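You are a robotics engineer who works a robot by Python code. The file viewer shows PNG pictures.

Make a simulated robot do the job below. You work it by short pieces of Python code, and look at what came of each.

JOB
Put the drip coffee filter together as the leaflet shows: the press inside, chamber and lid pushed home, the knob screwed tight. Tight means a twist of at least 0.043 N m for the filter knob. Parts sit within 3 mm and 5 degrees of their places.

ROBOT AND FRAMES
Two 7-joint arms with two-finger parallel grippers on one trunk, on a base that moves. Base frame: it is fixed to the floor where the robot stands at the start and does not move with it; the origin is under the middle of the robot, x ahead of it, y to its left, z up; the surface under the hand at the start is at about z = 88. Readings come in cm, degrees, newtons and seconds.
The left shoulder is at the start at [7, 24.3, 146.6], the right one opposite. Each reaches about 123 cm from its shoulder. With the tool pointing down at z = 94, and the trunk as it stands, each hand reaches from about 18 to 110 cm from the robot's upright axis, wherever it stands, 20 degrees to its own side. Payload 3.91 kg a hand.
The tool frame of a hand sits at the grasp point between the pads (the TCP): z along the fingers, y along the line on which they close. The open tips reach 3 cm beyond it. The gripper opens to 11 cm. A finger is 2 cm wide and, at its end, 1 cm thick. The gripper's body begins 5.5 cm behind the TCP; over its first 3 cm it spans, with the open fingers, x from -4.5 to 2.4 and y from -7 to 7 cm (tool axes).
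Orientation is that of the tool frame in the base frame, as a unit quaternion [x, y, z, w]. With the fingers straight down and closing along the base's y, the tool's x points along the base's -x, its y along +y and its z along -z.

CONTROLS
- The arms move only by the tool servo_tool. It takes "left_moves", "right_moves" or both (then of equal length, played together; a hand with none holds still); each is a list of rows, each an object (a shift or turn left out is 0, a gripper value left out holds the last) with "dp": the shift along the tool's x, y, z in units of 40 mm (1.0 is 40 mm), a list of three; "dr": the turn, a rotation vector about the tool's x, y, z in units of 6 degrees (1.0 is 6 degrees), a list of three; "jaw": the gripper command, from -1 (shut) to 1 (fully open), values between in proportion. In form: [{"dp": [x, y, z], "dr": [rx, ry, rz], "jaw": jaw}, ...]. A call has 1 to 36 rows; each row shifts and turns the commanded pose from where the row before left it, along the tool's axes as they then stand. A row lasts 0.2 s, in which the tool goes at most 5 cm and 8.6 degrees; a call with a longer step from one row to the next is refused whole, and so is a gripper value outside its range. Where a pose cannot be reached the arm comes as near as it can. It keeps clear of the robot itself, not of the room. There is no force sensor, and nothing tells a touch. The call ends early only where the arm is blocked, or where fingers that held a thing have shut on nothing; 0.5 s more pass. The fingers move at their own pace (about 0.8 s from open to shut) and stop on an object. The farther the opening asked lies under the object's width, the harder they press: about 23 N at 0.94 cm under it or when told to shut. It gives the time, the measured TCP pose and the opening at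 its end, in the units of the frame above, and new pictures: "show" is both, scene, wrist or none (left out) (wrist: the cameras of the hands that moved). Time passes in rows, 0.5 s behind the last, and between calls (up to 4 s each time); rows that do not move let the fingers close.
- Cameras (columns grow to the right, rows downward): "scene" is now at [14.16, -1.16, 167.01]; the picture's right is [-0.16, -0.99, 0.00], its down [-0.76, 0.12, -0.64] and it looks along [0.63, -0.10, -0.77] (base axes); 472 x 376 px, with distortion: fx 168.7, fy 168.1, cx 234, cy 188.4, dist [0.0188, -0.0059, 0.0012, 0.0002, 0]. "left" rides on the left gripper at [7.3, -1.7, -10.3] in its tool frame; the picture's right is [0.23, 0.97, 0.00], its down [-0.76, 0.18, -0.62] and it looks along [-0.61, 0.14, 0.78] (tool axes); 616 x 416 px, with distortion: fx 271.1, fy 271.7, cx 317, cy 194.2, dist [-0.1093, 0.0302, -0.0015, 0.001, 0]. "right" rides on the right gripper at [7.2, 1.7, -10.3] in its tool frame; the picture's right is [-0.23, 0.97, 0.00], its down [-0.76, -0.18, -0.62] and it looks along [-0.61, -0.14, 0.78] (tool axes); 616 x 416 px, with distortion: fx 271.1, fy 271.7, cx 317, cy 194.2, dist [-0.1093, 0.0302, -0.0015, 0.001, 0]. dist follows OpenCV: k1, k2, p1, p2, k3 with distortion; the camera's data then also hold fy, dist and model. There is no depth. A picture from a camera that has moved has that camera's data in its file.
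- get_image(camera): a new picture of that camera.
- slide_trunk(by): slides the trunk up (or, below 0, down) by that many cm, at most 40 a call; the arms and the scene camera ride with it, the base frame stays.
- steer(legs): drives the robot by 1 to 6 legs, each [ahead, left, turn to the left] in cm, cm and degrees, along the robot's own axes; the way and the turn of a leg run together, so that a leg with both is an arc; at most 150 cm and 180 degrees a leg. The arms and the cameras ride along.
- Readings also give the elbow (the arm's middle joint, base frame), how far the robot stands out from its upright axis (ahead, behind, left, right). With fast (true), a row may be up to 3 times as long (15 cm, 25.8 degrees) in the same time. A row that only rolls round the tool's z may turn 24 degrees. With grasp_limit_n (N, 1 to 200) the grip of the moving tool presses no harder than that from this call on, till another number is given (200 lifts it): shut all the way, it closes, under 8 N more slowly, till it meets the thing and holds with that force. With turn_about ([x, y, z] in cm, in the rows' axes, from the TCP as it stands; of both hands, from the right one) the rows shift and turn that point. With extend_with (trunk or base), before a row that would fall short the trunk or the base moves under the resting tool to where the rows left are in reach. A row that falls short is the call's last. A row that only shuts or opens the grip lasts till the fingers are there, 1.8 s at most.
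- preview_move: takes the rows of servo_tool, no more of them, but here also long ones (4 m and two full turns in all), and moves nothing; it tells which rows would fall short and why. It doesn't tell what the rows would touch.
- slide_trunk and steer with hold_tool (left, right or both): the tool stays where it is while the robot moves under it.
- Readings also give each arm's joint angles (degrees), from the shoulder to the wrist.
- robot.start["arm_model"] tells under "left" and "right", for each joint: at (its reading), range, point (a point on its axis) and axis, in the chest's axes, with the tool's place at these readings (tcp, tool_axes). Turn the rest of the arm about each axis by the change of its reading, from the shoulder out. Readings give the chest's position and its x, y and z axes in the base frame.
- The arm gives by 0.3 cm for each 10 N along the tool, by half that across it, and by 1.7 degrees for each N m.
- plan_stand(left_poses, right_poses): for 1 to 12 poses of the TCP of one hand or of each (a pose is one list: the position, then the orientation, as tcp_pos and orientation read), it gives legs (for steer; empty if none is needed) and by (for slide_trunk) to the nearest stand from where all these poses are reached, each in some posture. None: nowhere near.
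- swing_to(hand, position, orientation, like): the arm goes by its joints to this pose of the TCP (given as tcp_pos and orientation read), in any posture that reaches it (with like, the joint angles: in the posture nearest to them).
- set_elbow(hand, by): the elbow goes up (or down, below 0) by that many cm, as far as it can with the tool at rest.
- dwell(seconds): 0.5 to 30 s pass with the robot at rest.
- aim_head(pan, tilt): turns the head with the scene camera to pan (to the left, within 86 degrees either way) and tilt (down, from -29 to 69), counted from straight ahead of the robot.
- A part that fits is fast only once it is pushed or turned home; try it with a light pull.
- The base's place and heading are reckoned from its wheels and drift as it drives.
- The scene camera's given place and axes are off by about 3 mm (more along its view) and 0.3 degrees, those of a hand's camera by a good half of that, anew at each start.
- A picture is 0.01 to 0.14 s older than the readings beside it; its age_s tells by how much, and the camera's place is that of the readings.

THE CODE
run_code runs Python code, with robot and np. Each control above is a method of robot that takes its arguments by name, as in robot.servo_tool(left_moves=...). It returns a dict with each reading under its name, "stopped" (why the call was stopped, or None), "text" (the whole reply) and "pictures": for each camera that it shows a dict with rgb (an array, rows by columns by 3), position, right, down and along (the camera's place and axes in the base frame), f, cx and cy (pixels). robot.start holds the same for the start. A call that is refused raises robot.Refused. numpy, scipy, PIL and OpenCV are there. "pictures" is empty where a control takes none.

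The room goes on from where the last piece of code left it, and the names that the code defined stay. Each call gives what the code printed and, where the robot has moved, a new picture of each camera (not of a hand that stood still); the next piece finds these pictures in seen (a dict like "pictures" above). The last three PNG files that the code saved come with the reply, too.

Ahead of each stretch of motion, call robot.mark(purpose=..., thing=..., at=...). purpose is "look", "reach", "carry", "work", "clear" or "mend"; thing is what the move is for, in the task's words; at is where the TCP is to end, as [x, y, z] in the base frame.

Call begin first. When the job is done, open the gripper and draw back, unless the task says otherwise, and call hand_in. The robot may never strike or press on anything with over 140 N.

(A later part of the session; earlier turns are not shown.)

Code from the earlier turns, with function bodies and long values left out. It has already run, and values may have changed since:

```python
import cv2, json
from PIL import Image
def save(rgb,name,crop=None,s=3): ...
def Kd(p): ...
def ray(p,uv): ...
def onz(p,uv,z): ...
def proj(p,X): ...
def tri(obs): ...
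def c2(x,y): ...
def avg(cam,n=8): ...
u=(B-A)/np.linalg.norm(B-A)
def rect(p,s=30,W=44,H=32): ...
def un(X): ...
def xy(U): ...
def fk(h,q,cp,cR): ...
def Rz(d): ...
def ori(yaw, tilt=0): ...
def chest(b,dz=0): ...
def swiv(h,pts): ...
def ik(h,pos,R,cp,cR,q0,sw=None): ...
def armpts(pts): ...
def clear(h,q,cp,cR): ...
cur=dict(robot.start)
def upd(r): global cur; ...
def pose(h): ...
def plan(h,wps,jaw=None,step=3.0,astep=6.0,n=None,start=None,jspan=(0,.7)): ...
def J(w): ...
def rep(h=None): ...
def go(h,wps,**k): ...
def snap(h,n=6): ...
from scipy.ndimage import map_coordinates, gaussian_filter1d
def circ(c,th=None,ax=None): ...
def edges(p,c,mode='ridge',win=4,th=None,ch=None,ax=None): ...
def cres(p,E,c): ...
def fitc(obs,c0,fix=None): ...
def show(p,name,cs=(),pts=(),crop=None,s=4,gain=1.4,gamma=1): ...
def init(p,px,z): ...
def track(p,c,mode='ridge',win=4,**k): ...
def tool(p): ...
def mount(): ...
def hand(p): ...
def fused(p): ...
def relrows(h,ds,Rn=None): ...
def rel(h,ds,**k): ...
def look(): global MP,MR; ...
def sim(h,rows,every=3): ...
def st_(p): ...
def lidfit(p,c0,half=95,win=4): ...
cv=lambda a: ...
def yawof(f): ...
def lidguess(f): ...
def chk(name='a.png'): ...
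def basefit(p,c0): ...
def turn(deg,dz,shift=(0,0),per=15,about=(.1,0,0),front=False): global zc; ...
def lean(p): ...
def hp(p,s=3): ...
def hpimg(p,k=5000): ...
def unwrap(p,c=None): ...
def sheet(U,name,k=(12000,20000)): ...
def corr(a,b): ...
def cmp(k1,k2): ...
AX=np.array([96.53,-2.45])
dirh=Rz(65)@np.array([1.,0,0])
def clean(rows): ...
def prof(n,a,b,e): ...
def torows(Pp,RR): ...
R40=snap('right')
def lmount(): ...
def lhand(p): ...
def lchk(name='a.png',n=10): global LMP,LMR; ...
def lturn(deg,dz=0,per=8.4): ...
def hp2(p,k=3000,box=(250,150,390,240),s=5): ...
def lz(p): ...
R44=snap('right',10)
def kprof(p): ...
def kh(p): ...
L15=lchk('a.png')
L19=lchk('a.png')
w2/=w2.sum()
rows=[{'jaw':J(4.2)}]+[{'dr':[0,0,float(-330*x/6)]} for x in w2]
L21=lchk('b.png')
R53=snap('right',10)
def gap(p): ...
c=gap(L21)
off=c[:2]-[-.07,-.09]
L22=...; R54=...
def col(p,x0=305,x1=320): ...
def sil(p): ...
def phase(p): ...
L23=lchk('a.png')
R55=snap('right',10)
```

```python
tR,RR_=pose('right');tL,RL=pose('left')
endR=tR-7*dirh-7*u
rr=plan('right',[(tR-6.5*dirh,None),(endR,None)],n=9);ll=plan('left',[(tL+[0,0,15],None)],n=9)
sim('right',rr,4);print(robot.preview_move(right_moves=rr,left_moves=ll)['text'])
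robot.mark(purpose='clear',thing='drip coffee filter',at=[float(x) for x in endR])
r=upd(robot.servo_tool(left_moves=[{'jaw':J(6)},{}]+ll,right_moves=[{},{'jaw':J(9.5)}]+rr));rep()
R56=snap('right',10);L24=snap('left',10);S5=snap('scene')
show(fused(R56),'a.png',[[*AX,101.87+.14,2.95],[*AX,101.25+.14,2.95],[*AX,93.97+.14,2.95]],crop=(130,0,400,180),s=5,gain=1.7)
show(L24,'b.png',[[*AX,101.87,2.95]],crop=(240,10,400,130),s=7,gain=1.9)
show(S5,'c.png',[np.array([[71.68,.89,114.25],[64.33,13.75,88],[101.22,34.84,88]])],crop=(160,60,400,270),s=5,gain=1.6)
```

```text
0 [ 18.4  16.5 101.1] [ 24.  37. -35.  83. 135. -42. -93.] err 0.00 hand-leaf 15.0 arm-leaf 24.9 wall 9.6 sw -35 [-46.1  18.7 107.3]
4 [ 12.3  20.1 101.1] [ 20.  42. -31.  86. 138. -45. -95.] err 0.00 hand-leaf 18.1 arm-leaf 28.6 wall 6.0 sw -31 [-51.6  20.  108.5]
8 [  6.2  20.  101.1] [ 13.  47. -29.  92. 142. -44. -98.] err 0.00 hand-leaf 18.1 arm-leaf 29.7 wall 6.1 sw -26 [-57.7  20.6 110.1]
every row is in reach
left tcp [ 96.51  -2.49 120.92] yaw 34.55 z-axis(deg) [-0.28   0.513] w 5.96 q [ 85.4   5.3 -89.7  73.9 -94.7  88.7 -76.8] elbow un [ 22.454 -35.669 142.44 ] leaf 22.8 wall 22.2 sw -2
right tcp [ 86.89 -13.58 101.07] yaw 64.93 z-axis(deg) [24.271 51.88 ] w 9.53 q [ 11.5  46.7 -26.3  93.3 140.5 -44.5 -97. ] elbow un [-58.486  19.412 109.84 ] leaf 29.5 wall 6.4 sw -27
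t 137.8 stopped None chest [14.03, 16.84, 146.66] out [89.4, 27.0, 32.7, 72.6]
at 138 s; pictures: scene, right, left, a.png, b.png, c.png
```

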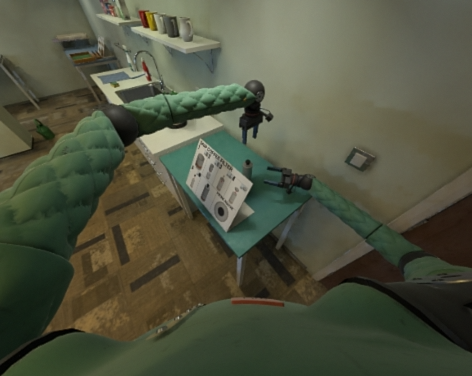

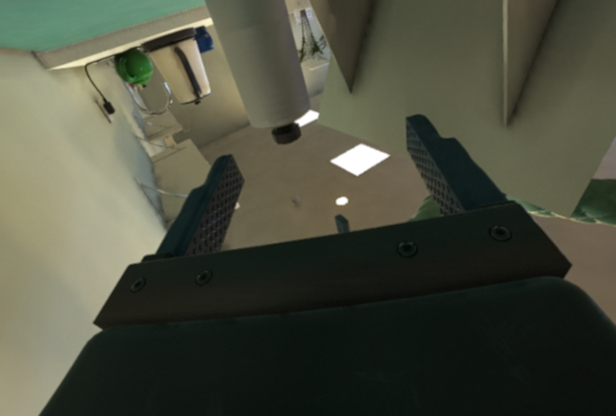

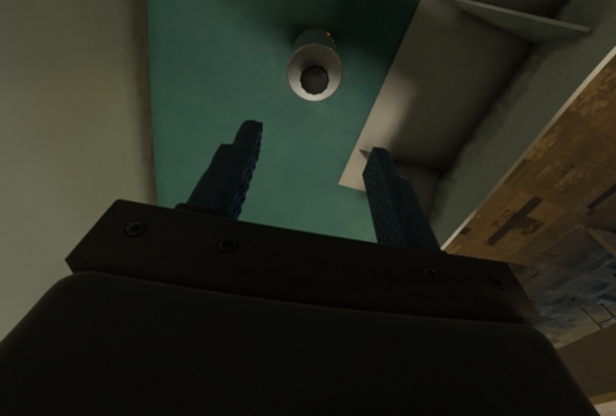

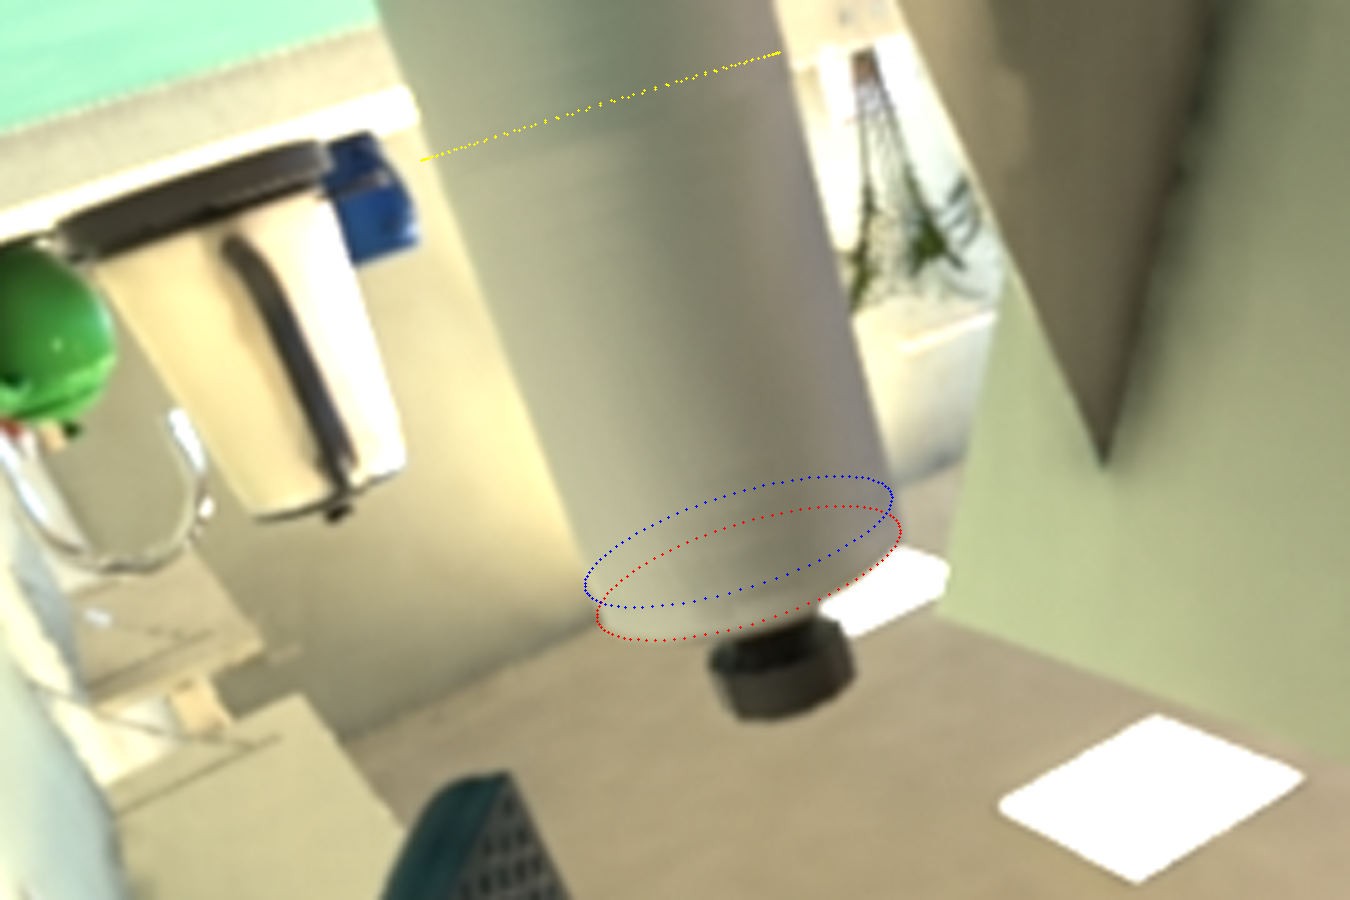

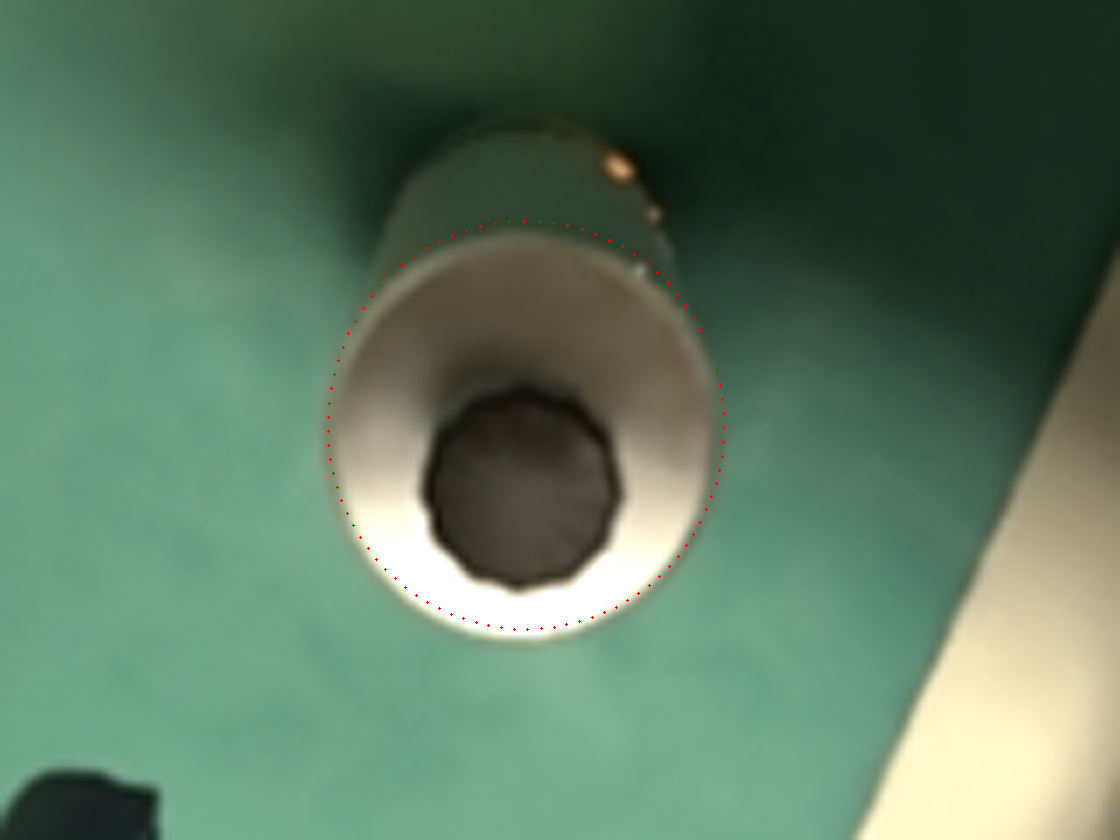

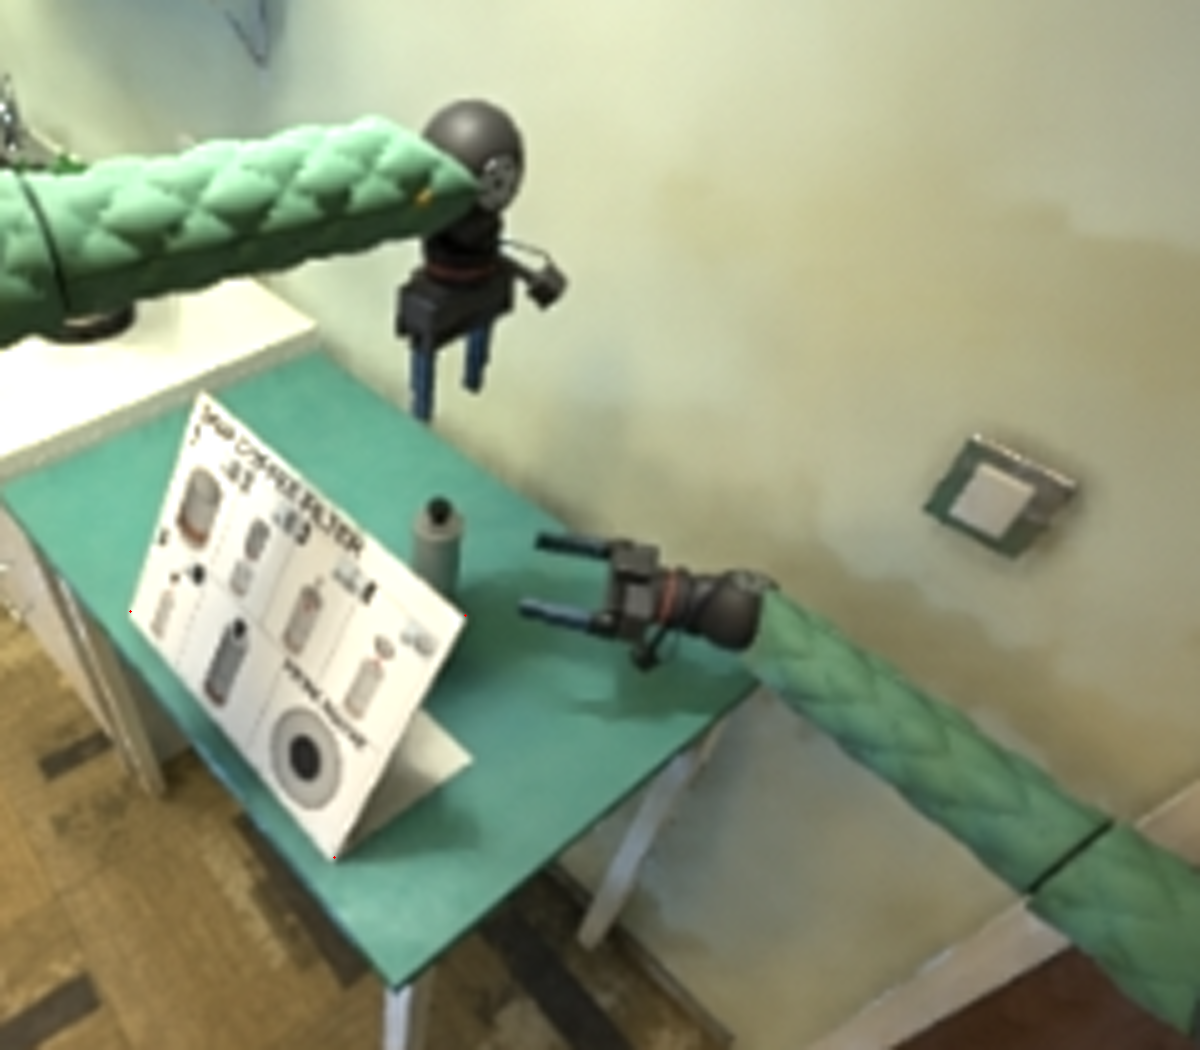

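Request:
hand_in()

```text
Handed in.
```

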